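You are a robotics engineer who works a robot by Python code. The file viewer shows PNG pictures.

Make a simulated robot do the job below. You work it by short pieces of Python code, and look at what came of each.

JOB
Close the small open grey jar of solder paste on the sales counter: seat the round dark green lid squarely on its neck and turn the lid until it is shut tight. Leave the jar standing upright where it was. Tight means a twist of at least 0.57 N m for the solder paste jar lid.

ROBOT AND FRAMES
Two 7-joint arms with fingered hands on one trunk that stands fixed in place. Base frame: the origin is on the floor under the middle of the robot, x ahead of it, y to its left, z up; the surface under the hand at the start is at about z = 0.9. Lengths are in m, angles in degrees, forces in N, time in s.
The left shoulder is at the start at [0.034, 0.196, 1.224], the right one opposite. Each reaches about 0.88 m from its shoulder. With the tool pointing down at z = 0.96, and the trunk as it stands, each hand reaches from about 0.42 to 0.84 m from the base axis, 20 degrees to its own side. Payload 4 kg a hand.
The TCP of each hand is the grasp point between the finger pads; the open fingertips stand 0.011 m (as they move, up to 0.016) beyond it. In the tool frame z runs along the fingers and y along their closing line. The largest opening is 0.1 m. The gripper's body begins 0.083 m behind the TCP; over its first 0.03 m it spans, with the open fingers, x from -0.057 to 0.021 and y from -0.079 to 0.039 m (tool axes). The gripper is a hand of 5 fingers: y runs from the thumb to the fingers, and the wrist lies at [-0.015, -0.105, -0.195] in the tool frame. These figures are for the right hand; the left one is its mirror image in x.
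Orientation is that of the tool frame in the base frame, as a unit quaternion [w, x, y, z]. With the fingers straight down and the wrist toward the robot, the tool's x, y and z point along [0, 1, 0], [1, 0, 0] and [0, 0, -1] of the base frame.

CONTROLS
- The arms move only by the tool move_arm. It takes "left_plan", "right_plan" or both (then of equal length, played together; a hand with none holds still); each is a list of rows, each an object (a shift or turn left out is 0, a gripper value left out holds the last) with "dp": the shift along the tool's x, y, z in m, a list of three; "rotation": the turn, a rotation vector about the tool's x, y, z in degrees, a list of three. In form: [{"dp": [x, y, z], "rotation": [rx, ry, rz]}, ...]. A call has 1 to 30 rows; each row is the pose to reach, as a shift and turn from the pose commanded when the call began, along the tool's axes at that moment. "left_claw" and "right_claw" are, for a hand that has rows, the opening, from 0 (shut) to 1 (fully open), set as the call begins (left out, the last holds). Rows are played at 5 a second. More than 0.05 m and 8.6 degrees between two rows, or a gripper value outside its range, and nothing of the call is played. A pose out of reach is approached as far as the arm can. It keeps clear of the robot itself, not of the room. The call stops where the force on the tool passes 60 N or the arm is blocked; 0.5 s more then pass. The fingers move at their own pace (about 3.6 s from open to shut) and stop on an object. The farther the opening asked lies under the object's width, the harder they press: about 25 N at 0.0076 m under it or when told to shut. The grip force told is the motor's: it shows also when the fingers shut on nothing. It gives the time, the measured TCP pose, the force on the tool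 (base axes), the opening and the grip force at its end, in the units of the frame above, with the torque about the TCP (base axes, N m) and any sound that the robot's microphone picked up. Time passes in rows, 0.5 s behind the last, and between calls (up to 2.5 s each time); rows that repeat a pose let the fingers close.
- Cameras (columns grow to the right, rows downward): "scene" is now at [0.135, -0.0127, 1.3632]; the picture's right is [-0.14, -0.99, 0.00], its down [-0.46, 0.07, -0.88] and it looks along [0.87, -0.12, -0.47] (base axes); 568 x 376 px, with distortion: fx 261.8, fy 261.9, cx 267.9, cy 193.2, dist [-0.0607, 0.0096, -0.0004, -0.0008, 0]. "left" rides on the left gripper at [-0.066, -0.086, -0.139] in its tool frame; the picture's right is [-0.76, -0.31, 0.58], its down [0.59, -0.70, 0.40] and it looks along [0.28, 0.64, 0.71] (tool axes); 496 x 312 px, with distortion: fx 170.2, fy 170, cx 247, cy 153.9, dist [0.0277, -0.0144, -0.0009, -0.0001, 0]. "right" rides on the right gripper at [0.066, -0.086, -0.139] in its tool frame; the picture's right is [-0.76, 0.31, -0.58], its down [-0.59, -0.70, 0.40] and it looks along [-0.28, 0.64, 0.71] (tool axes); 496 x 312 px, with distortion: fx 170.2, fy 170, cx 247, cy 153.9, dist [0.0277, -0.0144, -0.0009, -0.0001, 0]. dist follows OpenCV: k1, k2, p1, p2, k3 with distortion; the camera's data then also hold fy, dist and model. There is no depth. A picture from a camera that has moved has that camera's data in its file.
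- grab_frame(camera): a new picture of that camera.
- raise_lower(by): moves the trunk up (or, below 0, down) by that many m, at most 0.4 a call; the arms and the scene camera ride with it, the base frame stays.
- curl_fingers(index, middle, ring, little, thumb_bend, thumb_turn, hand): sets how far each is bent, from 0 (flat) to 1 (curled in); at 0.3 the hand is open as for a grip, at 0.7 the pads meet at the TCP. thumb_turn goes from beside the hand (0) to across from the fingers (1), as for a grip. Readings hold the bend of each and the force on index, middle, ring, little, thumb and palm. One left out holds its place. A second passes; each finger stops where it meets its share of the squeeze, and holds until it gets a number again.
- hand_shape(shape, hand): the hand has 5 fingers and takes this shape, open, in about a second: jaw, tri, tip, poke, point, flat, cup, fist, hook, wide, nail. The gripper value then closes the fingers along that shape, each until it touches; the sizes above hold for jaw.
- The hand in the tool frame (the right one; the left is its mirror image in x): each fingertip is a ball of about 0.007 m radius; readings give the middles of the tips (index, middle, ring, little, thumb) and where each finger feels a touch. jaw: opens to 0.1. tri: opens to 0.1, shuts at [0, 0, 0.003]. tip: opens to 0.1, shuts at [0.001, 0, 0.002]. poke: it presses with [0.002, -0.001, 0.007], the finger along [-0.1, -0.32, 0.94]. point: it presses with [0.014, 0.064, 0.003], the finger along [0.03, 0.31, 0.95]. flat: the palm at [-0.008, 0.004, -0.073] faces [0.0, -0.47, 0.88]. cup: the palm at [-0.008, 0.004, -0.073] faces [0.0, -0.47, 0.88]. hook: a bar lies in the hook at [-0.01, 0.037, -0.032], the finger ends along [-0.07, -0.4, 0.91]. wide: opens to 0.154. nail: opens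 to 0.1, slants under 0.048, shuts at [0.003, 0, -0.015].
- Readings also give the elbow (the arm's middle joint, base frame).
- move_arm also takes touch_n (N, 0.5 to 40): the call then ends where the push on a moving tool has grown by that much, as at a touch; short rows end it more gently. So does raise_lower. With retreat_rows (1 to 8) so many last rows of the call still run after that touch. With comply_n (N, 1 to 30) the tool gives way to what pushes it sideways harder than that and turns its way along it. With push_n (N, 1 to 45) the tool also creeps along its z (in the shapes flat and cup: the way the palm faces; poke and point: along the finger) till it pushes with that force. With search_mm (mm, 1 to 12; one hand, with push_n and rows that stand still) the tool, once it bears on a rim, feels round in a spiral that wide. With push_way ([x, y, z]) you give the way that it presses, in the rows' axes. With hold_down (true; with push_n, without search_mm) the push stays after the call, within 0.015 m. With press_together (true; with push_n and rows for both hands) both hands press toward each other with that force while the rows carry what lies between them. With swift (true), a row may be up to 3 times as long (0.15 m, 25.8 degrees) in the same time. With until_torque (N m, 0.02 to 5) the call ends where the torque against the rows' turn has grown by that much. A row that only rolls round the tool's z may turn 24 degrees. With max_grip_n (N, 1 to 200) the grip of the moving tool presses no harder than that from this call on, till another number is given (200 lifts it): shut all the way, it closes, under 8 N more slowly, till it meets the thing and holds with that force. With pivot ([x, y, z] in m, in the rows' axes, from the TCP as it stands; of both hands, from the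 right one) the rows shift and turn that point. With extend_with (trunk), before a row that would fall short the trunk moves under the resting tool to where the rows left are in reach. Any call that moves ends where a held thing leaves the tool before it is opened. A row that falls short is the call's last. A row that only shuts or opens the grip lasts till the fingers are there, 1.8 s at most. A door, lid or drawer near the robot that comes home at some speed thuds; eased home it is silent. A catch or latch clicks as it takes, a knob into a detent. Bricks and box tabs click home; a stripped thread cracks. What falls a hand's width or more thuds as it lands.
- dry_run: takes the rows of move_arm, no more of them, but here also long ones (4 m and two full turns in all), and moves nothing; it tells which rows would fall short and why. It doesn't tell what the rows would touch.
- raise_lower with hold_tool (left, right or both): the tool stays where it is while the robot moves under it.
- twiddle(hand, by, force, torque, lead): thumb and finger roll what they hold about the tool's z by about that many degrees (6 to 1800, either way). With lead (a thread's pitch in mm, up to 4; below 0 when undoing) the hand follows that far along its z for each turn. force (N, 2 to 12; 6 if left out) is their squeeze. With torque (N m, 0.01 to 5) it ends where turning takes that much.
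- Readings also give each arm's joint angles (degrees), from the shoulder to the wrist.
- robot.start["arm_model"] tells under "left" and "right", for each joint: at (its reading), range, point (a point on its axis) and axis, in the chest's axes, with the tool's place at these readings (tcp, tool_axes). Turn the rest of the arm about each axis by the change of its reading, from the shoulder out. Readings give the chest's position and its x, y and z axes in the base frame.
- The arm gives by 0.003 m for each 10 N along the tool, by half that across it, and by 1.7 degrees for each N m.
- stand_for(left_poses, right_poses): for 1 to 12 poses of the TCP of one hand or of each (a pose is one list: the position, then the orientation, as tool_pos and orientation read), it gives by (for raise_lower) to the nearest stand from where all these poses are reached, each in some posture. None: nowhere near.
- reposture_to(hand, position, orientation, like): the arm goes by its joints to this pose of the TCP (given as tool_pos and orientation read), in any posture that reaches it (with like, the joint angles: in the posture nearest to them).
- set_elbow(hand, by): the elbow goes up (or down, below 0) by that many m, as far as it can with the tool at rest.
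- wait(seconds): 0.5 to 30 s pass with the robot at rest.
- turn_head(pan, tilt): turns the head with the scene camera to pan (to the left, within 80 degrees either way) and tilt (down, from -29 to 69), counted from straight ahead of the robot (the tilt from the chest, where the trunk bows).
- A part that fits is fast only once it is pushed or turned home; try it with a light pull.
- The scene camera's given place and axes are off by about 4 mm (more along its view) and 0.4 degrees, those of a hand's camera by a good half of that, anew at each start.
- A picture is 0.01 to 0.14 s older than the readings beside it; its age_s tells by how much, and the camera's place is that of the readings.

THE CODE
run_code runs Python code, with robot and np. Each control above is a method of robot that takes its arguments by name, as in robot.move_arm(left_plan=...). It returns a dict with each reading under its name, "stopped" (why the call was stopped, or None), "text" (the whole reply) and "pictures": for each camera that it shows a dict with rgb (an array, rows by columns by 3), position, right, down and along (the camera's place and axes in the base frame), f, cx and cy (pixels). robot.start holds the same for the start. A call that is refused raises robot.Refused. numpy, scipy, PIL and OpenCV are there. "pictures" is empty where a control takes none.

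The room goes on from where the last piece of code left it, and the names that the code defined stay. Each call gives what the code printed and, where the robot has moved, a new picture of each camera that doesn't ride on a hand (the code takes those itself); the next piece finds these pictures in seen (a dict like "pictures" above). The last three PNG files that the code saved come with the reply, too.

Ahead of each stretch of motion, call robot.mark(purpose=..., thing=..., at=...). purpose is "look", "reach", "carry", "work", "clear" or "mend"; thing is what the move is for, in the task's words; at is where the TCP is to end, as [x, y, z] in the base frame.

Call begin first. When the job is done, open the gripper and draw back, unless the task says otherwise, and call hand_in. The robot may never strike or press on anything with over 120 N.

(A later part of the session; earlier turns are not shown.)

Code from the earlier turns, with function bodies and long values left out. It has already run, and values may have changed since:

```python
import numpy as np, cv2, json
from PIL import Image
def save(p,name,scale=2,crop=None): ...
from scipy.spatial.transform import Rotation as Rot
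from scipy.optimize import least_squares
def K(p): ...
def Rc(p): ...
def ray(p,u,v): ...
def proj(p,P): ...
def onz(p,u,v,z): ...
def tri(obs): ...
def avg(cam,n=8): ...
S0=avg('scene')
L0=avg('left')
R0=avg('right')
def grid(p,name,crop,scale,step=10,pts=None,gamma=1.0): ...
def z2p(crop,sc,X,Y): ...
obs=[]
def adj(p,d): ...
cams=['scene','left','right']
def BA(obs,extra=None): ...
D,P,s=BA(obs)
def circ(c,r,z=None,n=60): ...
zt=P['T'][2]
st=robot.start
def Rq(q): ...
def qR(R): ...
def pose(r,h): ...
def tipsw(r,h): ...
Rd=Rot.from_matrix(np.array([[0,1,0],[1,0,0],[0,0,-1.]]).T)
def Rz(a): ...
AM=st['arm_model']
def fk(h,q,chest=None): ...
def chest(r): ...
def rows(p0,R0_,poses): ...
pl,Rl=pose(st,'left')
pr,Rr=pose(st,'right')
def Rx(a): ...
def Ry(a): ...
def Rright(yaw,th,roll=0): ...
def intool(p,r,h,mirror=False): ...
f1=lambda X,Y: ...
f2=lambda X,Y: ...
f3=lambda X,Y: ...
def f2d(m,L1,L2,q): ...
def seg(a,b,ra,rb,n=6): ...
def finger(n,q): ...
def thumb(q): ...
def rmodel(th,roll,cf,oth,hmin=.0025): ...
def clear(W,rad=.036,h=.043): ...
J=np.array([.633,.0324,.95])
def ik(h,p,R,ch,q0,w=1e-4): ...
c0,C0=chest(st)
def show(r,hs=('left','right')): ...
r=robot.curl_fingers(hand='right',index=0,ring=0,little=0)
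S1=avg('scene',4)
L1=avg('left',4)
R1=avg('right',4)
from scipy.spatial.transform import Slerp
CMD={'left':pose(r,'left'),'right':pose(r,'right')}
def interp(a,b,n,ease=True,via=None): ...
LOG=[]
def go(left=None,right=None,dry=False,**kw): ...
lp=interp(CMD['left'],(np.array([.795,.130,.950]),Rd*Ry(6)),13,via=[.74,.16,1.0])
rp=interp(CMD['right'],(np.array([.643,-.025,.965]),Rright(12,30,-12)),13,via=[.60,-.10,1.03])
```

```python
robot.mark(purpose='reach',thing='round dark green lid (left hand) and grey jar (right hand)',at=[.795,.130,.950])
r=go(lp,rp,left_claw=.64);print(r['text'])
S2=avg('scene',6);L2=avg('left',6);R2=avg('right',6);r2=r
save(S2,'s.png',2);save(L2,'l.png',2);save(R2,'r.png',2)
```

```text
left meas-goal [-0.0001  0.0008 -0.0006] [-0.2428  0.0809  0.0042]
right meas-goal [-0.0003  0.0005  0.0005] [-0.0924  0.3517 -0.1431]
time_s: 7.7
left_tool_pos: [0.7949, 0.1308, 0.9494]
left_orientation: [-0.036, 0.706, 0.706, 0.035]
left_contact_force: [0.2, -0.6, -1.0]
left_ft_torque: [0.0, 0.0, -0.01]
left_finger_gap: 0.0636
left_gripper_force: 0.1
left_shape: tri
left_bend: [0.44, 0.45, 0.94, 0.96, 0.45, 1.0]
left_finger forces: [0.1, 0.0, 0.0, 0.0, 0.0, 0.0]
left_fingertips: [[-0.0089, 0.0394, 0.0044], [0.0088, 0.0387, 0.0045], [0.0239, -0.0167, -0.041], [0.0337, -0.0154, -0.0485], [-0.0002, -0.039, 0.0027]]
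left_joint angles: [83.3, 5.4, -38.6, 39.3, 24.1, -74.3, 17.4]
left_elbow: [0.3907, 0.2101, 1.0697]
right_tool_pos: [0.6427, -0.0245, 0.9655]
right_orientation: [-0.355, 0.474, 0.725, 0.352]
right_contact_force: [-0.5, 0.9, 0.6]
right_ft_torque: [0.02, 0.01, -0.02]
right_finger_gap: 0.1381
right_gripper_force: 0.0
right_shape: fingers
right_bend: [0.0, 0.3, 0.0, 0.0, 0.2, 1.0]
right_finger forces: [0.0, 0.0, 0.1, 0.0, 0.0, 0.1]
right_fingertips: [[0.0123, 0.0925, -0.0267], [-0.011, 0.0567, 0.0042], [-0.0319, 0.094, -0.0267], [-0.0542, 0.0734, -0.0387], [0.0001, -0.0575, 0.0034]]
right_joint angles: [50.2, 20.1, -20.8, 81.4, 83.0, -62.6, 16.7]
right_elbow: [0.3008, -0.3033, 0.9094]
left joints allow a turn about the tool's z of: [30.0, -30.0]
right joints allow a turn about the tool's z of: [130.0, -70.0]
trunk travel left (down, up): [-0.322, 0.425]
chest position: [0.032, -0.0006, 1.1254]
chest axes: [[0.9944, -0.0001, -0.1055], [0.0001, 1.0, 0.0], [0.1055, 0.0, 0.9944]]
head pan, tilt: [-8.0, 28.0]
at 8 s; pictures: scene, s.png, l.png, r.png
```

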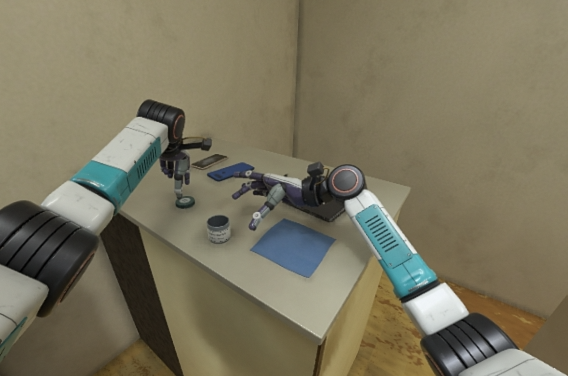

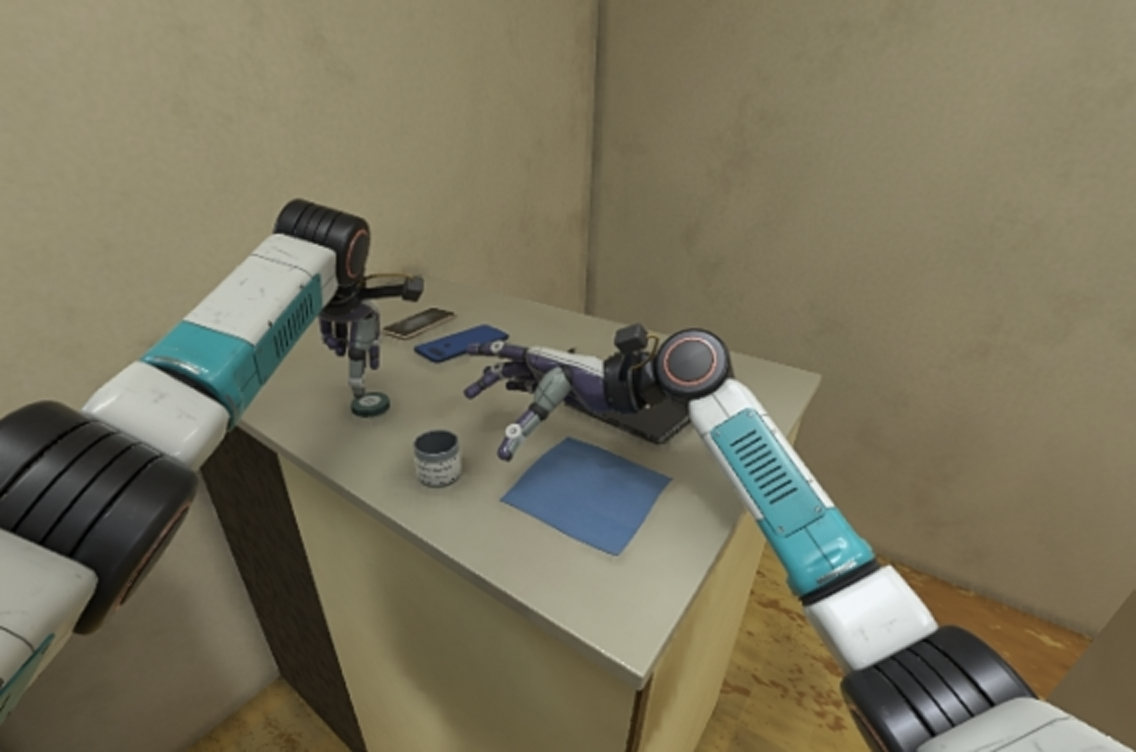

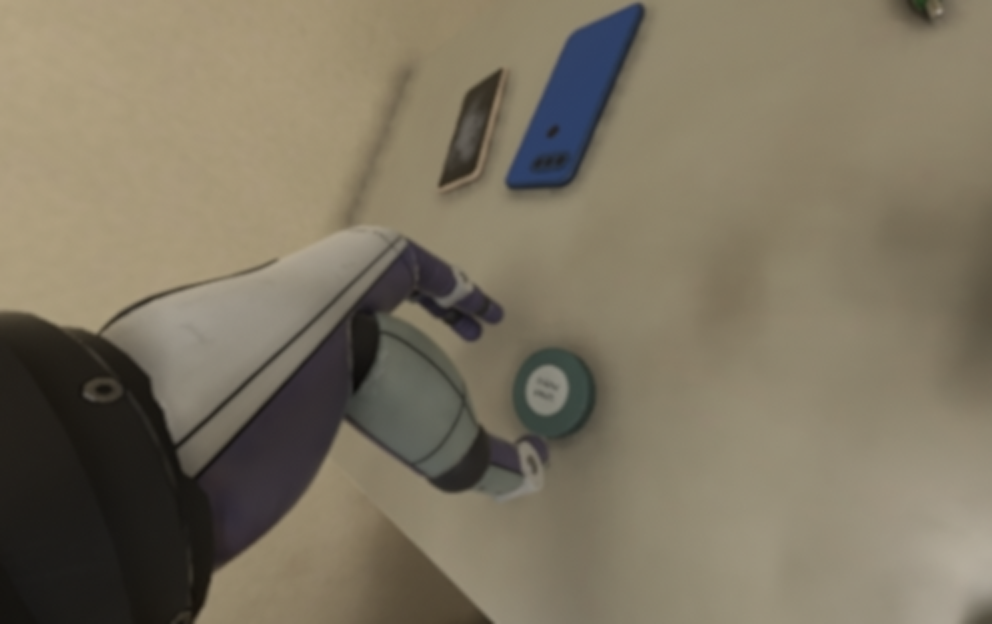

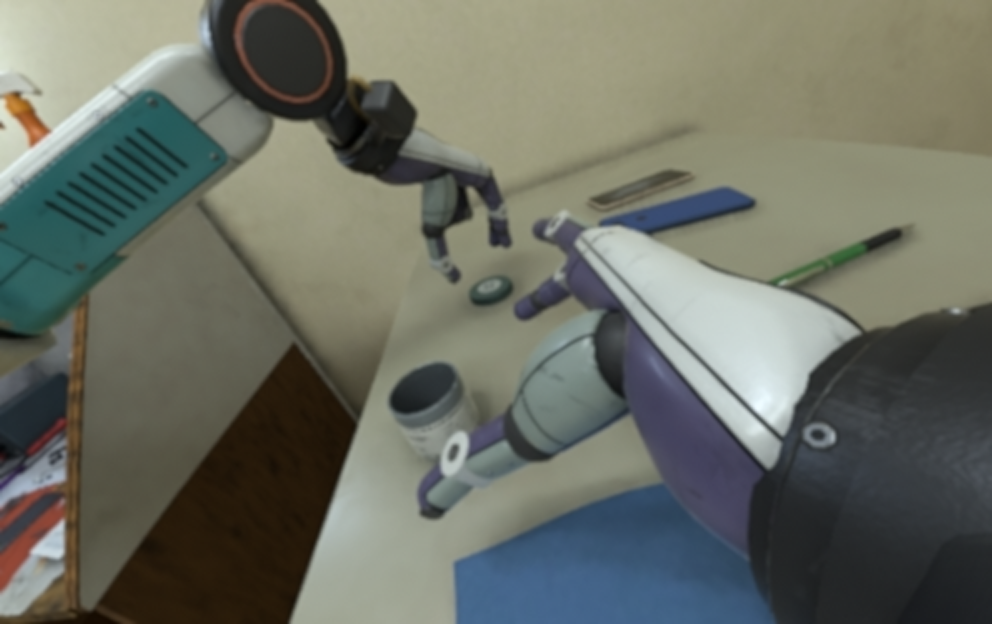

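```python
A=lambda p,c:adj(p,D[c])
pts=[circ(P['lid'],.026),circ(P['lid'],.026,zt),circ(P['jar'],.024),circ(P['jar'],.026,zt),np.array([P[n] for n in P])]
grid(A(L2,'left'),'l.png',(220,135,320,255),9,pts=pts+[tipsw(r2,'left')],gamma=.7)
grid(A(R2,'right'),'r.png',(180,95,290,290),7,pts=pts+[np.vstack([tipsw(r2,'left'),tipsw(r2,'right')])],gamma=.7)
a=grid(A(L1,'left'),None,(385,20,470,100),8,pts=pts,gamma=.7);b=grid(A(R1,'right'),None,(85,15,165,95),8,pts=pts,gamma=.7)
Image.fromarray(np.hstack([a,b])).save('s.png')
```

```text
at 8 s; pictures: l.png, r.png, s.png
```

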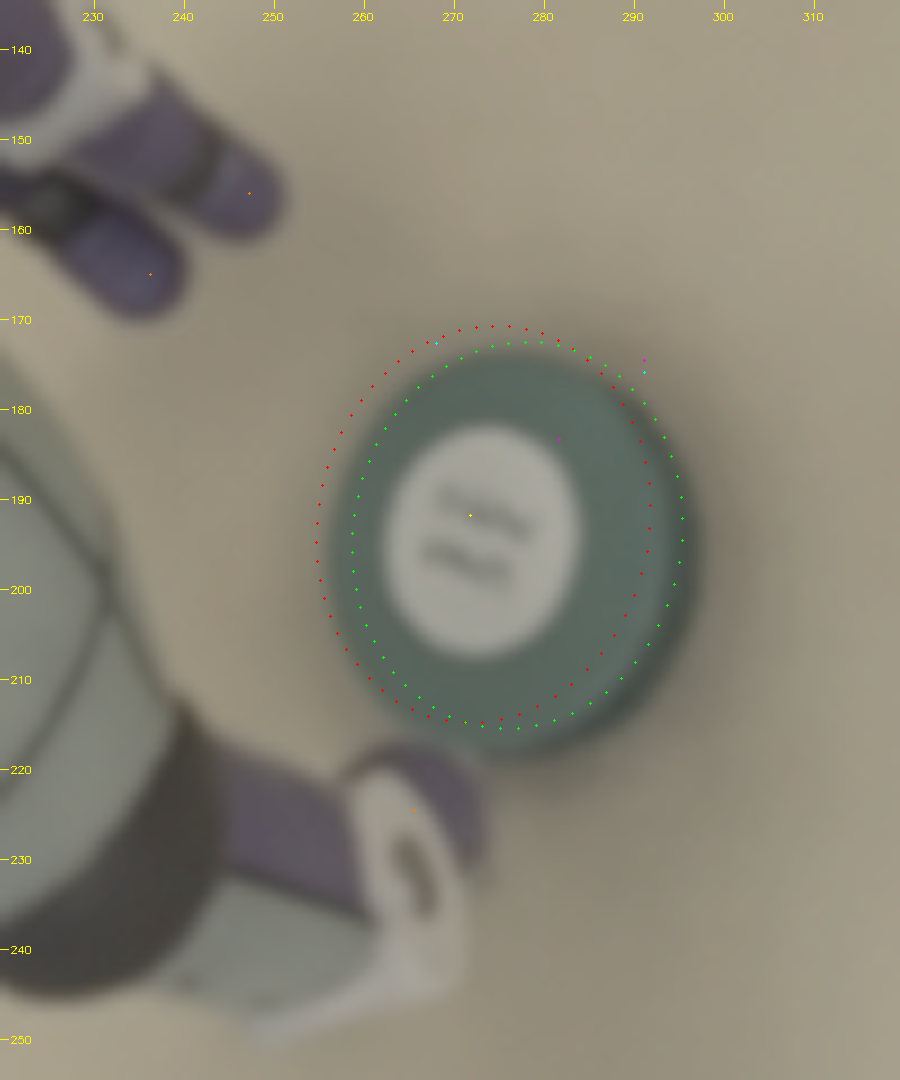

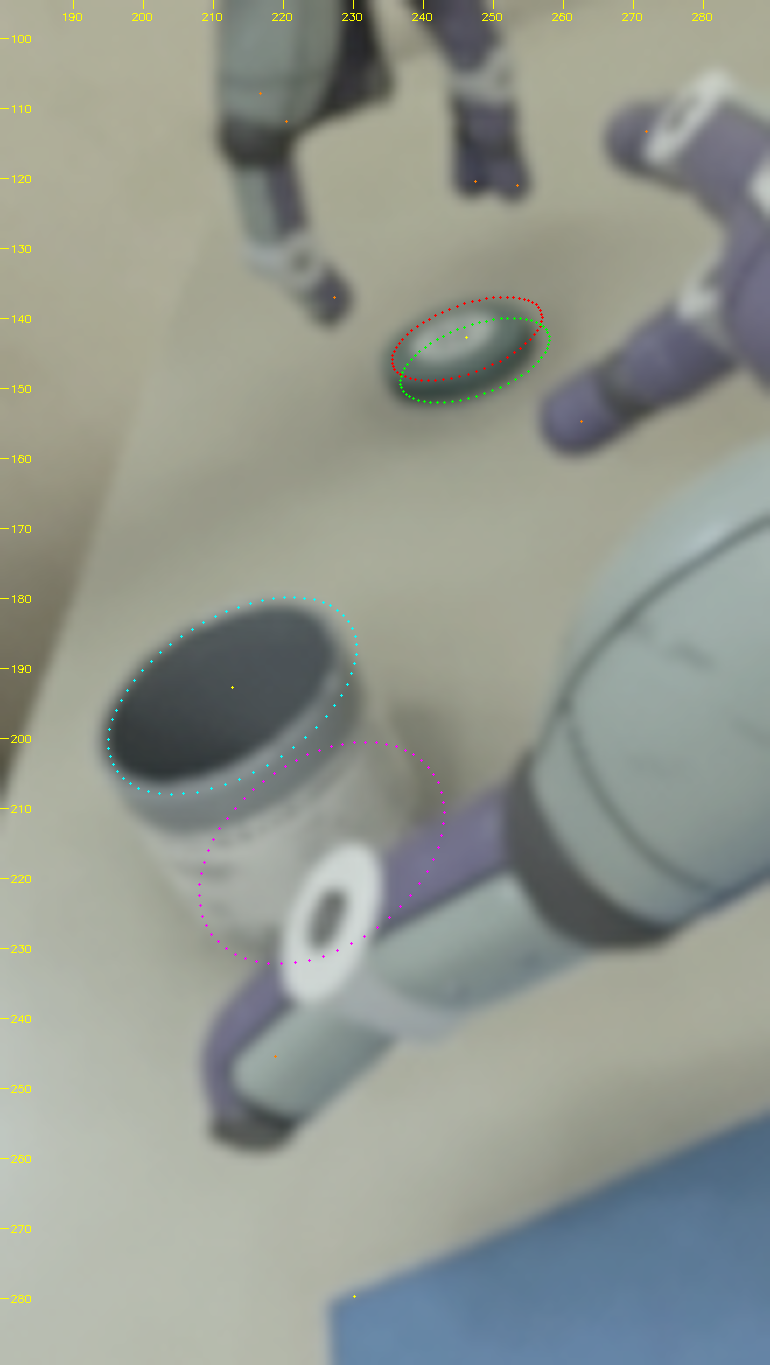

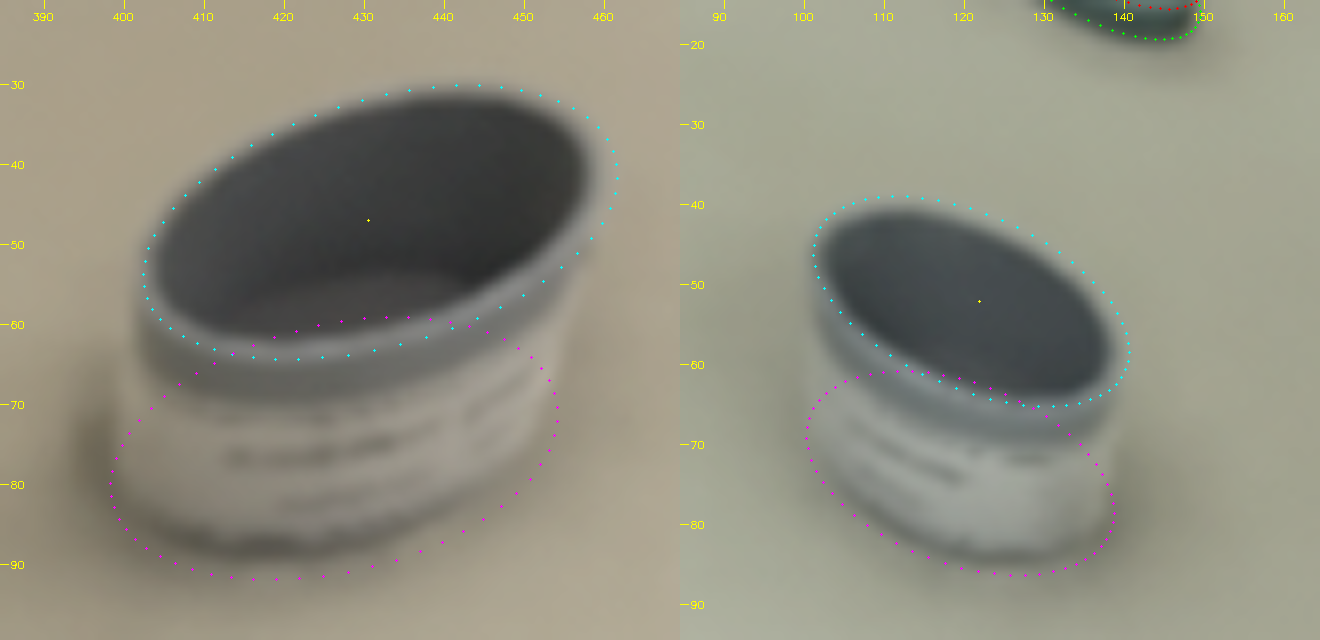

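```python
from scipy.ndimage import map_coordinates,gaussian_filter1d
def gray(p): return p.get('f32',p['rgb'].astype(np.float32)).mean(2)
def edges(p,P3,sign,w=3.,img=None,closed=True):
    uv=proj(p,P3);t=np.roll(uv,-1,0)-np.roll(uv,1,0);t/=np.linalg.norm(t,axis=1)[:,None];n=np.c_[t[:,1],-t[:,0]]
    n*=np.sign(((uv-uv.mean(0))*n).sum(1))[:,None]
    ss=np.arange(-w,w+.01,.1);G=gray(p) if img is None else img;E=[];W=[]
    for a,b in zip(uv,n):
        q=a+ss[:,None]*b;v=map_coordinates(G,[q[:,1],q[:,0]],order=1,mode='nearest');g=sign*gaussian_filter1d(v,5,order=1,mode='nearest')*10
        i=g.argmax();E.append(q[i]);W.append(g[i] if 2<i<len(ss)-3 and 1<q[i,1]<G.shape[0]-2 and 1<q[i,0]<G.shape[1]-2 else 0)
    return np.array(E),np.array(W)
def fitc(p,c,r,sign,w=3.,img=None,mask=None):
    c=np.array(c,float)
    for it in range(4):
        E,W=edges(p,circ(c,r),sign,w if it<2 else min(w,2.5),img);k=W>.25*np.median(W)
        if mask is not None: k&=mask(E)
        X=np.array([onz(p,u,v,c[2]) for u,v in E[k]])
        s_=least_squares(lambda x:np.hypot(X[:,0]-x[0],X[:,1]-x[1])-x[2],[c[0],c[1],r],loss='soft_l1',f_scale=.0004)
        c[:2]=s_.x[:2];r=s_.x[2]
    return c,r,np.std(s_.fun)
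views=[('scene',S0),('left',L0),('right',R0),('scene',S1),('left',L1),('right',R1),('scene',S2),('left',L2),('right',R2)]
obs2=[o for o in obs if o[2] not in('lid','jar','pen')]
for i,(c,p) in enumerate(views):
    q=A(p,c)
    if p is not L2:
        cc,rr,e=fitc(q,P['jar'],.0215,1);print(i,c,'jar',cc,round(rr,4),round(e,4));obs2.append((c,p,'jar',tuple(proj(q,cc)[0])))
    if p is not S2:
        cc,rr,e=fitc(q,P['lid']-[.002,.001,0],.0145,-1,4 if p is L2 else 2);print(i,c,'lid',cc,round(rr,4),round(e,4));obs2.append((c,p,'lid',tuple(proj(q,cc)[0])))
h2=lambda X,Y:(X/2-.5,Y/2-.5)
for n,xy in dict(A=(266.5,232),B=(419,232.5),C=(458,352.5),D=(302,396),T=(127.5,585)).items(): obs2.append(('right',R1,n,h2(*xy)))
for n,xy in dict(A=(501,497.5),B=(568,436),C=(672.5,477),D=(620,554)).items(): obs2.append(('scene',S1,n,h2(*xy)))
obs2.append(('right',R2,'A',z2p((180,95),7,326,1300)))
def darkest(p,uv):
    from scipy.optimize import minimize
    G=cv2.GaussianBlur(p['f32'][:,:,2],(0,0),.8)
    return tuple(minimize(lambda x:map_coordinates(G,[[x[1]],[x[0]]],order=3)[0].astype(float),uv,method='Nelder-Mead',options=dict(initial_simplex=np.array(uv)+[[0,0],[.5,0],[0,.5]])).x)
obs2=[o if o[2]!='dot' else (*o[:3],darkest(o[1],o[3])) for o in obs2]
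for c,p,xy in(('left',L1,(594,31)),('right',R1,(427,52)),('left',L2,(552,131))): obs2.append((c,p,'dot',darkest(p,h2(*xy))))
def BA2(obs,extra=None):
    names=sorted({o[2] for o in obs});ids=list(dict.fromkeys(id(o[1]) for o in obs))
    X0=[tri([(o[1],*o[3]) for o in obs if o[2]==n])[0] for n in names];m=18+3*len(names)
    sig={'scene':np.r_[.003,.003,.005,[np.radians(.3)]*3],'left':np.r_[.0017,.0017,.0025,[np.radians(.2)]*3],'right':np.r_[.0017,.0017,.0025,[np.radians(.2)]*3]}
    sv=np.r_[[.0004]*3,[np.radians(.07)]*3]
    def un(x): return {c:x[6*i:6*i+6] for i,c in enumerate(cams)},{n:x[18+3*i:21+3*i] for i,n in enumerate(names)},{k:x[m+6*i:m+6*i+6] for i,k in enumerate(ids)}
    def f(x):
        D,P,V=un(x);r=[];Q={}
        for c,p,n,uv in obs:
            if id(p) not in Q: Q[id(p)]=adj(p,D[c]+V[id(p)])
            r+=list((proj(Q[id(p)],P[n])[0]-uv)/(.18 if n in('lid','jar','dot') else .45))
        for c in cams: r+=list(D[c]/sig[c])
        for k in V: r+=list(V[k]/sv)
        zs=np.array([P[n][2] for n in 'ABCD']+[P['T'][2]+.001]); r+=list((zs-zs.mean())/.001)
        if extra: r+=list(extra(D,P))
        return np.array(r)
    s=least_squares(f,np.r_[np.zeros(18),np.ravel(X0),np.zeros(6*len(ids))],x_scale=.001,loss='soft_l1',f_scale=2)
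    D,P,V=un(s.x);cov=np.linalg.inv(s.jac.T@s.jac);sd=un(np.sqrt(np.diag(cov)))
    for c in cams: print(c,D[c][:3],np.degrees(D[c][3:]))
    for n in names: print(n,P[n],sd[1][n])
    print('rms',np.sqrt(np.mean(s.fun[:2*len(obs)]**2)))
    return D,P,V
D,P,V=BA2(obs2)
```

```text
0 scene jar [0.6333 0.0324 0.9429] 0.0221 0.0005
0 scene lid [0.7975 0.1301 0.9073] 0.0143 0.0005
1 left jar [0.6334 0.0329 0.9429] 0.0219 0.0002
1 left lid [0.7988 0.1301 0.9073] 0.0149 0.0003
2 right jar [0.6336 0.0318 0.9429] 0.0217 0.0005
2 right lid [0.7975 0.1294 0.9073] 0.0145 0.0004
3 scene jar [0.6332 0.0318 0.9429] 0.022 0.0006
3 scene lid [0.7978 0.1293 0.9073] 0.0142 0.0005
4 left jar [0.6344 0.0321 0.9429] 0.022 0.0003
4 left lid [0.8    0.1288 0.9073] 0.0148 0.0003
5 right jar [0.6314 0.0323 0.9429] 0.0216 0.0004
5 right lid [0.7968 0.1309 0.9073] 0.0148 0.0005
6 scene jar [0.6327 0.0317 0.9429] 0.022 0.0005
7 left lid [0.7949 0.1308 0.9073] 0.0147 0.0001
8 right jar [0.6317 0.0352 0.9429] 0.022 0.0005
8 right lid [0.7968 0.1352 0.9073] 0.0147 0.0007
scene [-0.0021  0.0038  0.002 ] [ 0.1216  0.0861 -0.0296]
left [0.0003 0.     0.0004] [ 0.003  -0.2533  0.156 ]
right [ 0.0022  0.     -0.0028] [ 0.2231  0.0966 -0.1887]
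A [ 0.5783 -0.0311  0.9008] [0.0014 0.001  0.0014]
B [ 0.6814 -0.1221  0.9028] [0.0018 0.0012 0.0016]
C [ 0.5868 -0.2204  0.9016] [0.0019 0.0016 0.0018]
D [ 0.4842 -0.1302  0.9026] [0.0015 0.0013 0.0017]
T [ 0.3709 -0.118   0.9009] [0.0015 0.0013 0.0017]
dot [0.9727 0.0264 0.9081] [0.0021 0.0012 0.0015]
jar [0.6314 0.032  0.9438] [0.0014 0.001  0.0011]
lid [0.7926 0.1283 0.9107] [0.0015 0.0011 0.0011]
rms 0.5489643902050426
at 8 s; pictures: none, as the robot has not moved
```

```python
zt=.9008
A=lambda p,c:adj(p,D[c]+V.get(id(p),0))
pts=[circ(P['lid'],.0255),circ(P['lid'],.0255,zt),circ(P['jar'],.0235),circ(P['jar'],.0255,zt),np.array([P[n] for n in P])]
grid(A(L2,'left'),'l.png',(220,135,320,255),9,pts=pts+[tipsw(r2,'left')],gamma=.7)
grid(A(R2,'right'),'r.png',(180,105,290,250),8,pts=pts+[np.vstack([tipsw(r2,'left'),tipsw(r2,'right')])],gamma=.7)
a=grid(A(L1,'left'),None,(385,20,470,100),8,pts=pts,gamma=.7);b=grid(A(S1,'scene'),None,(165,180,245,260),8,pts=pts,gamma=.7)
Image.fromarray(np.hstack([a,b])).save('s.png')
```

```text
at 8 s; pictures: l.png, r.png, s.png
```

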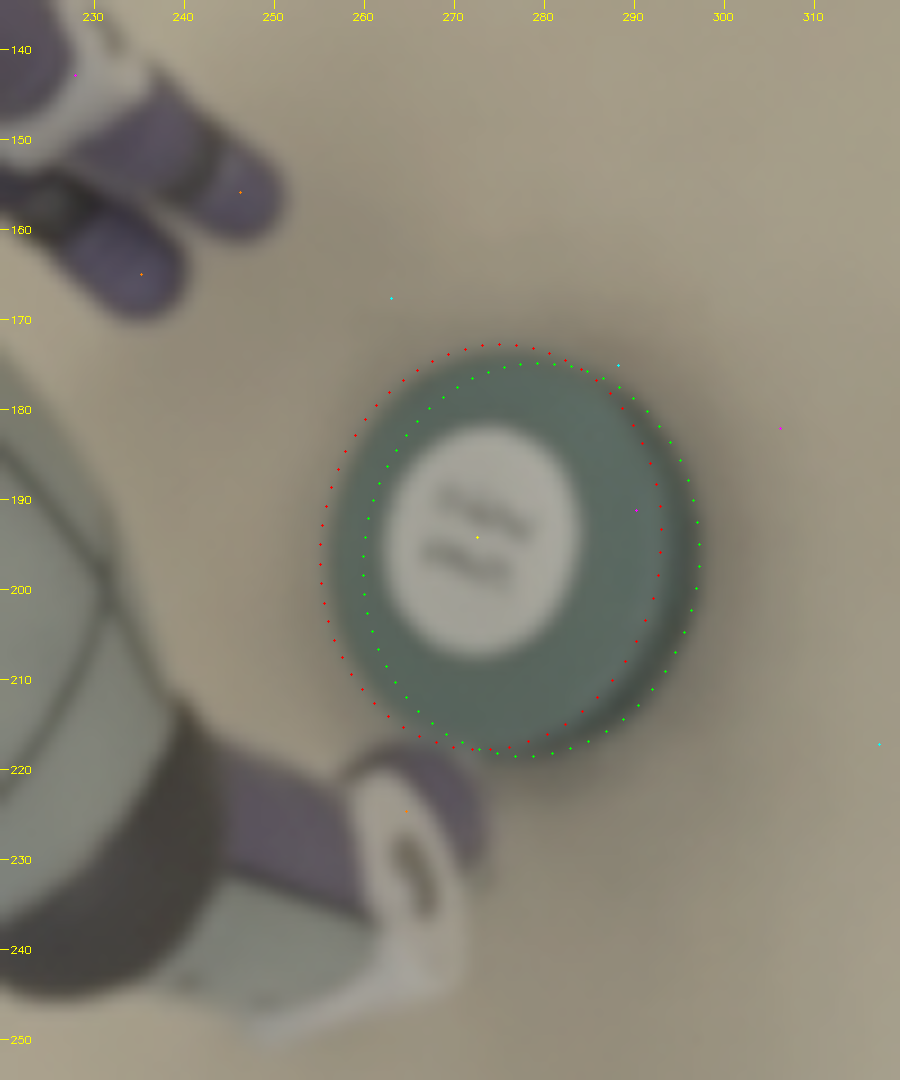

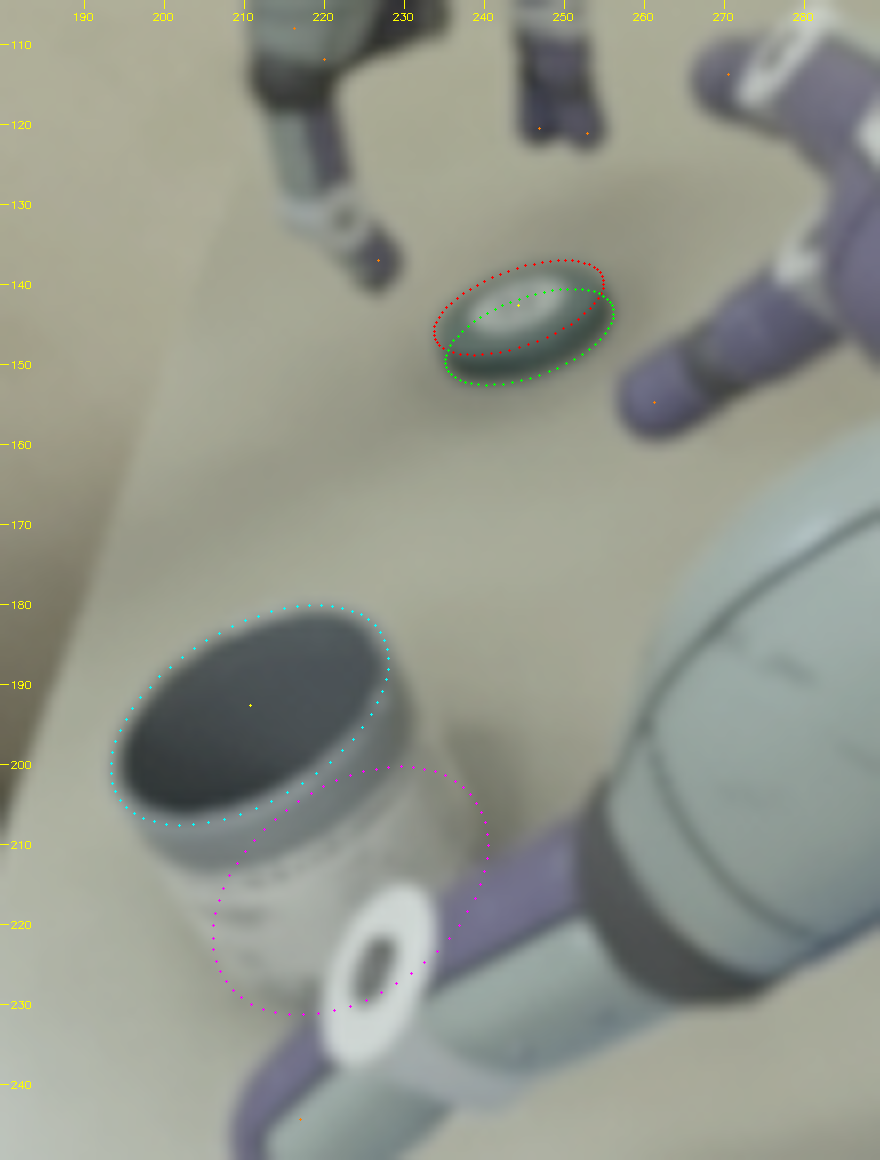

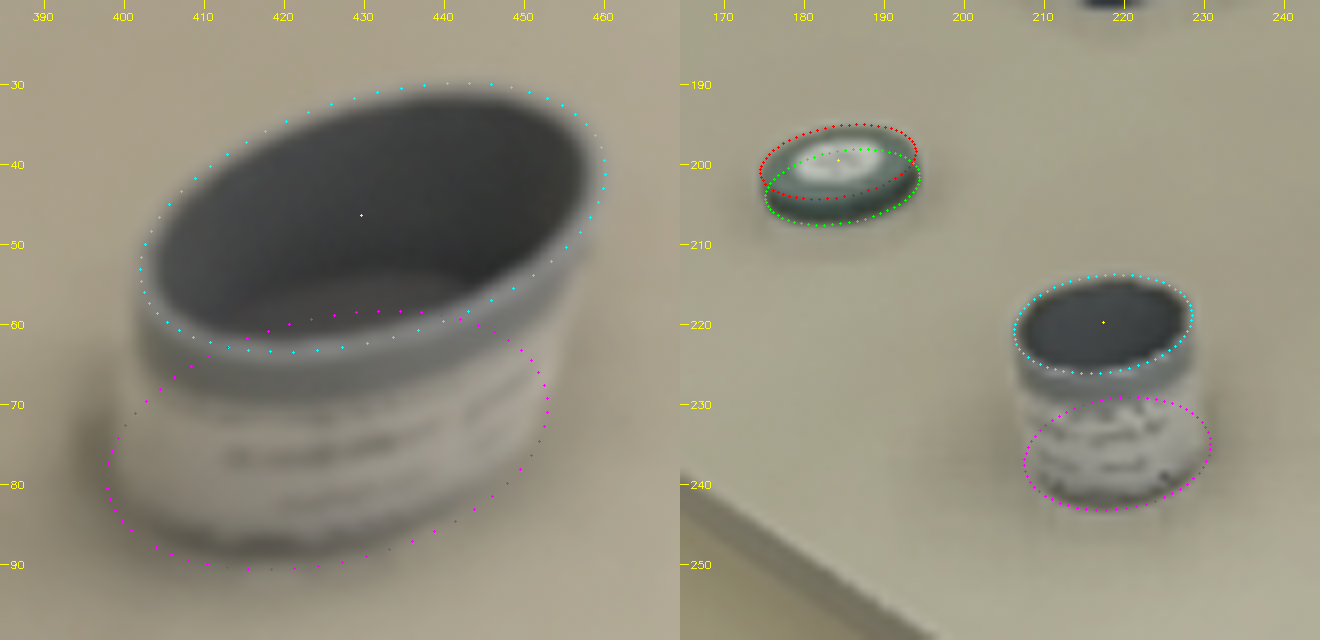

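```python
robot.mark(purpose='reach',thing='round dark green lid',at=[.7918,.128,.912])
g=np.array([.7918,.1278,.922])
lp=interp(CMD['left'],(g,Rd),6)+[(np.r_[g[:2],z],Rd) for z in (.9185,.916,.9145,.9135,.9125,.9115,.9105,.9095,.9085)]
r=go(lp,touch_n=2.0);print(r['text'])
L3=avg('left',6);R3=avg('right',6);r3=r
grid(A(L3,'left'),'l.png',(205,130,305,250),8,pts=pts[:2]+[tipsw(r,'left')],gamma=.7)
grid(A(R3,'right'),'r.png',(200,105,290,185),10,pts=pts[:2]+[tipsw(r,'left')],gamma=.7)
```

```text
left meas-goal [-0.0007  0.0013  0.0037] [0.081  0.2431 0.    ]
time_s: 11.2
left_tool_pos: [0.7911, 0.1291, 0.9122]
left_orientation: [-0.002, 0.707, 0.707, -0.001]
left_contact_force: [-0.2, 0.2, 0.7]
left_ft_torque: [0.01, 0.06, -0.03]
left_finger_gap: 0.0636
left_gripper_force: 0.1
left_shape: tri
left_bend: [0.44, 0.45, 0.94, 0.96, 0.45, 0.99]
left_finger forces: [0.1, 0.0, 0.0, 0.0, 0.0, 0.0]
left_fingertips: [[-0.0089, 0.0394, 0.0044], [0.0088, 0.0387, 0.0045], [0.0239, -0.0167, -0.041], [0.0337, -0.0154, -0.0485], [-0.0002, -0.039, 0.0027]]
left_joint angles: [78.3, 7.1, -35.7, 42.0, 26.3, -71.2, 18.3]
left_elbow: [0.3861, 0.2216, 1.0415]
right_tool_pos: [0.6427, -0.0245, 0.9656]
right_orientation: [-0.355, 0.474, 0.725, 0.352]
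right_contact_force: [0.3, -0.8, -0.1]
right_ft_torque: [0.01, -0.03, 0.02]
right_finger_gap: 0.1381
right_gripper_force: 0.1
right_shape: fingers
right_bend: [0.0, 0.3, 0.0, 0.0, 0.2, 1.0]
right_finger forces: [0.1, 0.1, 0.1, 0.0, 0.0, 0.0]
right_fingertips: [[0.0123, 0.0925, -0.0267], [-0.011, 0.0567, 0.0042], [-0.0319, 0.094, -0.0267], [-0.0542, 0.0734, -0.0387], [0.0001, -0.0575, 0.0034]]
right_joint angles: [50.2, 20.1, -20.8, 81.4, 83.1, -62.6, 16.7]
right_elbow: [0.3008, -0.3033, 0.9094]
left joints allow a turn about the tool's z of: [30.0, -40.0]
trunk travel left (down, up): [-0.322, 0.424]
chest position: [0.032, -0.0006, 1.1254]
chest axes: [[0.9944, -0.0001, -0.1055], [0.0001, 1.0, 0.0], [0.1055, 0.0, 0.9944]]
head pan, tilt: [-8.0, 28.0]
stopped in row 14 (left hand): the force on the tool changed by as much as was asked; the commanded pose now lies on the row's line, as far along as the tool got
at 11 s; pictures: scene, l.png, r.png
```

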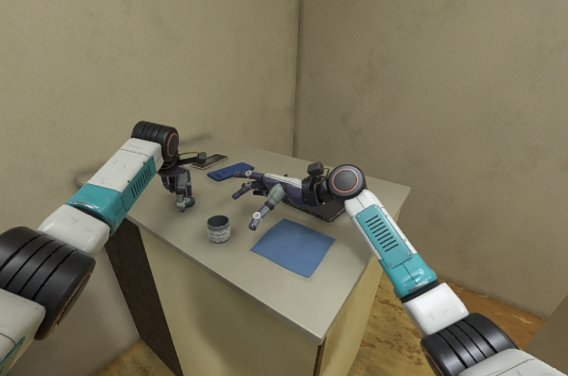

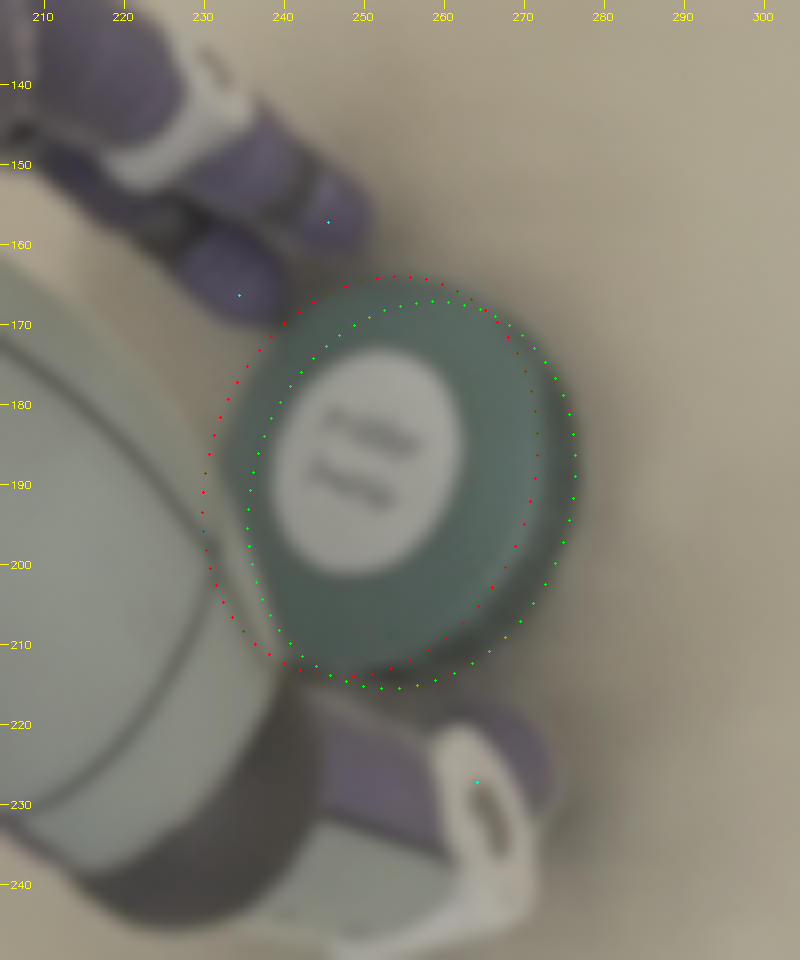

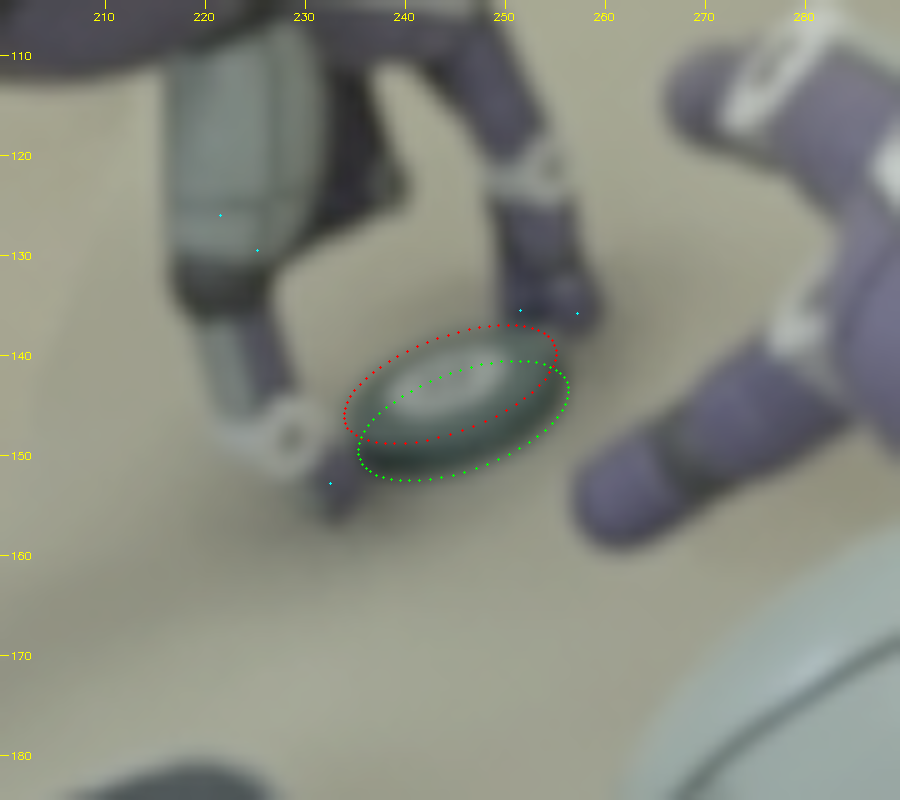

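```python
CMD['left']=(np.array([.7918,.1278,.912]),Rd)
r=go([CMD['left']]*4,left_claw=0.,max_grip_n=12);show(r,['left']);print(r['text'].split('head pan')[-1])
L4=avg('left',6);R4=avg('right',6);r4=r
grid(A(L4,'left'),'l.png',(205,130,305,250),8,pts=pts[:2]+[tipsw(r,'left')],gamma=.7)
grid(A(R4,'right'),'r.png',(200,105,290,185),10,pts=pts[:2]+[tipsw(r,'left')],gamma=.7)
```

```text
left meas-goal [-0.0008  0.0007  0.0006] [0.081  0.4052 0.    ]
t 13.5 stopped None {"left joints allow a turn about the tool's z of": [30.0, -40.0], 'trunk travel left (down, up)': [-0.322, 0.424], 'chest position': [0.0318, -0.0007, 1.1254], 'chest axes': [[0.9944, -0.0001, -0.1054], [0.0001, 1.0, 0.0001], [0.1054, -0.0001, 0.9944]], 'head pan, tilt': [-8.0, 28.0]}
Traceback (most recent call last):
  File "code17", line 3, in <module>
    r=go([CMD['left']]*4,left_claw=0.,max_grip_n=12);show(r,['left']);print(r['text'].split('head pan')[-1])
                                                     ~~~~^^^^^^^^^^^^
  File "code10", line 4, in show
    for h in hs: print(h,{k[len(h)+1:]:(np.array(v).tolist() if not isinstance(v,(str,dict)) else v) for k,v in r.items() if k.startswith(h+'_')})
                                        ~~~~~~~~^^^
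ValueError: setting an array element with a sequence. The requested array has an inhomogeneous shape after 1 dimensions. The detected shape was (5,) + inhomogeneous part.
at 14 s; pictures: scene
```

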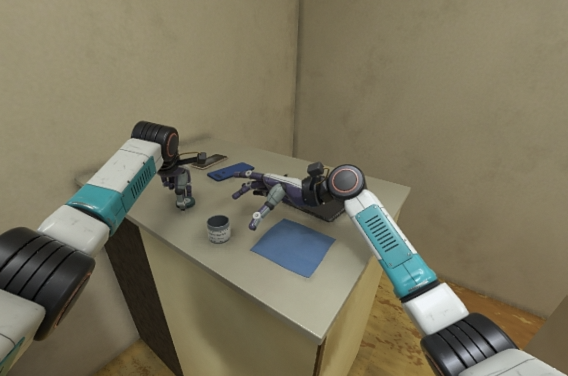

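```python
def show(r,hs=('left','right')):
    for l in r['text'].split('\n'):
        if l.startswith(('chest axes','head pan','trunk travel')): continue
        if any(l.startswith(h) for h in('left','right') if h not in hs): continue
        print(l)
show(r,['left'])
L4=avg('left',6);R4=avg('right',6);r4=r
grid(A(L4,'left'),'l.png',(205,130,305,250),8,pts=pts[:2]+[tipsw(r,'left')],gamma=.7)
grid(A(R4,'right'),'r.png',(200,105,290,185),10,pts=pts[:2]+[tipsw(r,'left')],gamma=.7)
```

```text
time_s: 13.5
left_tool_pos: [0.791, 0.1285, 0.9126]
left_orientation: [-0.003, 0.707, 0.707, -0.002]
left_contact_force: [0.9, -0.6, 1.8]
left_mean force: [0.11, 0.2, 1.51]
left_ft_torque: [-0.01, 0.02, -0.02]
left_finger_gap: 0.0444
left_gripper_force: 11.9
left_shape: tri
left_bend: [0.53, 0.54, 1.0, 1.0, 0.52, 1.0]
left_finger forces: [5.7, 6.1, 0.0, 0.0, 11.6, 0.0]
left_fingertips: [[-0.0082, 0.0281, 0.0035], [0.0087, 0.0277, 0.0041], [0.0231, -0.0194, -0.0508], [0.0304, -0.0177, -0.0596], [-0.0001, -0.0317, 0.0029]]
left_touch: [[-0.0079, 0.0241, 0.0043], [0.0071, 0.0235, 0.0045], -, -, [-0.0005, -0.0272, 0.004]]
left_joint angles: [78.2, 7.2, -35.7, 42.3, 26.3, -71.3, 18.4]
left_elbow: [0.3837, 0.2204, 1.044]
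left joints allow a turn about the tool's z of: [30.0, -40.0]
chest position: [0.0318, -0.0007, 1.1254]
at 14 s; pictures: l.png, r.png
```

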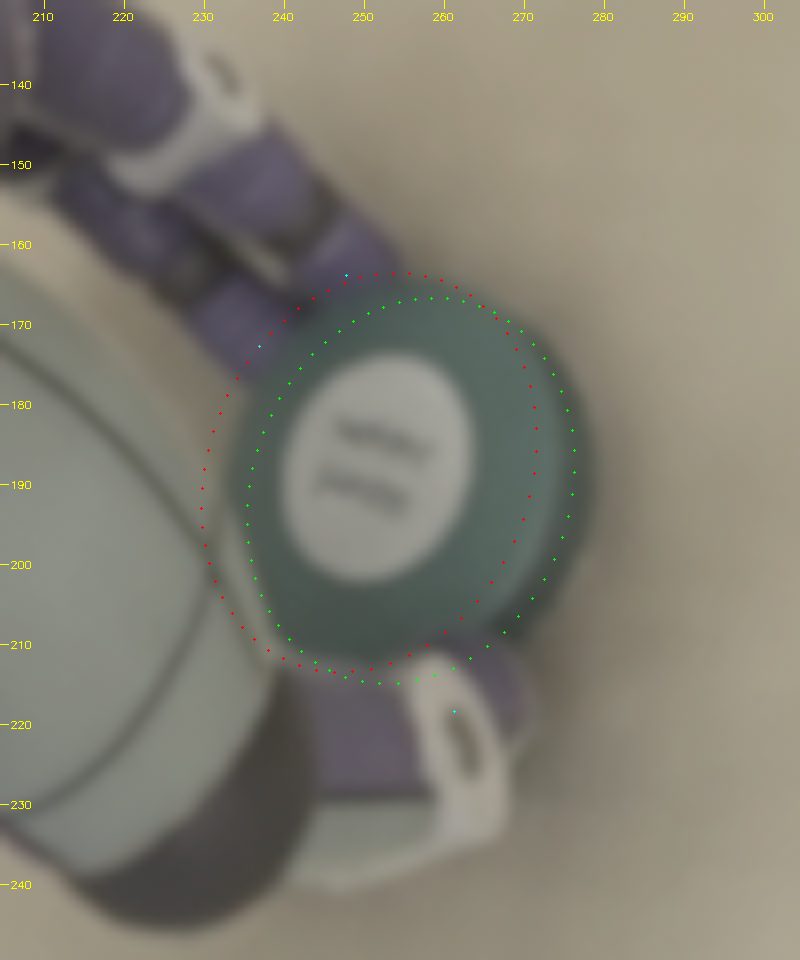

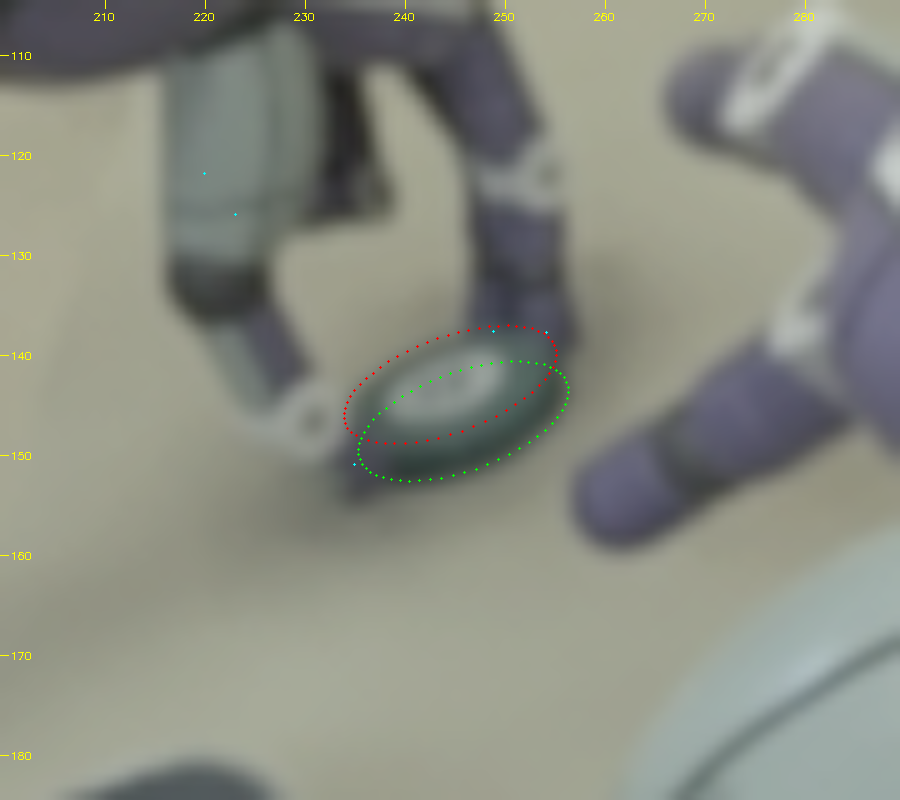

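```python
robot.mark(purpose='reach',thing='grey jar of solder paste',at=[.631,.032,.923])
r=robot.set_elbow(hand='right',by=.08);show(r,['right'])
r=robot.curl_fingers(hand='right',middle=.42,thumb_bend=.42);show(r)
R5=avg('right',6);S5=avg('scene',6);r5=r
grid(A(R5,'right'),'r.png',(180,95,340,280),5,pts=[tipsw(r,'right')],gamma=.7)
grid(A(S5,'scene'),'s.png',(195,150,375,260),7,pts=[tipsw(r,'right')],gamma=.7)
```

```text
time_s: 15.0
right_tool_pos: [0.6427, -0.0247, 0.9657]
right_orientation: [-0.355, 0.474, 0.725, 0.352]
right_contact_force: [-0.6, 0.0, -0.4]
right_ft_torque: [-0.02, -0.03, 0.0]
right_finger_gap: 0.1381
right_gripper_force: 0.0
right_shape: fingers
right_bend: [0.0, 0.3, 0.0, 0.0, 0.2, 1.0]
right_finger forces: [0.0, 0.1, 0.0, 0.0, 0.0, 0.0]
right_fingertips: [[0.0123, 0.0925, -0.0267], [-0.011, 0.0567, 0.0042], [-0.0319, 0.094, -0.0267], [-0.0542, 0.0734, -0.0387], [0.0001, -0.0575, 0.0034]]
right_joint angles: [65.5, 37.3, -55.7, 81.4, 111.5, -39.5, 13.0]
right_elbow: [0.3083, -0.3841, 0.9905]
chest position: [0.0319, -0.0007, 1.125]
time_s: 16.3
left_tool_pos: [0.7909, 0.1286, 0.9127]
left_orientation: [-0.003, 0.707, 0.707, -0.002]
left_contact_force: [-0.5, 0.4, 2.5]
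left_mean force: [-0.12, 0.23, 2.0]
left_ft_torque: [-0.01, 0.06, -0.03]
left_finger_gap: 0.0445
left_gripper_force: 11.9
left_shape: tri
left_bend: [0.53, 0.54, 1.0, 1.0, 0.52, 1.0]
left_finger forces: [5.8, 6.0, 0.0, 0.0, 12.0, 0.0]
left_fingertips: [[-0.0082, 0.0281, 0.0035], [0.0087, 0.0277, 0.0041], [0.0232, -0.0193, -0.0546], [0.0318, -0.0174, -0.0622], [-0.0001, -0.0317, 0.0029]]
left_touch: [[-0.0083, 0.0243, 0.0042], [0.0069, 0.0223, 0.0036], -, -, [-0.001, -0.0273, 0.0035]]
left_joint angles: [78.3, 7.2, -35.7, 42.3, 26.3, -71.4, 18.3]
left_elbow: [0.3858, 0.2202, 1.0434]
right_tool_pos: [0.6426, -0.0245, 0.9657]
right_orientation: [-0.355, 0.474, 0.725, 0.352]
right_contact_force: [-0.1, 1.3, 0.0]
right_mean force: [0.02, -0.32, 0.09]
right_ft_torque: [0.01, 0.0, 0.0]
right_finger_gap: 0.1371
right_gripper_force: 0.0
right_shape: fingers
right_bend: [0.0, 0.42, 0.0, 0.0, 0.2, 1.0]
right_finger forces: [0.0, 0.0, 0.1, 0.1, 0.0, 0.0]
right_fingertips: [[0.0123, 0.0925, -0.0267], [-0.0111, 0.0427, 0.0041], [-0.0319, 0.094, -0.0267], [-0.0542, 0.0734, -0.0387], [-0.0003, -0.0569, 0.0038]]
right_joint angles: [65.5, 37.2, -55.6, 81.4, 111.4, -39.5, 13.0]
right_elbow: [0.3083, -0.3841, 0.9905]
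chest position: [0.0319, -0.0007, 1.125]
at 16 s; pictures: scene, r.png, s.png
```

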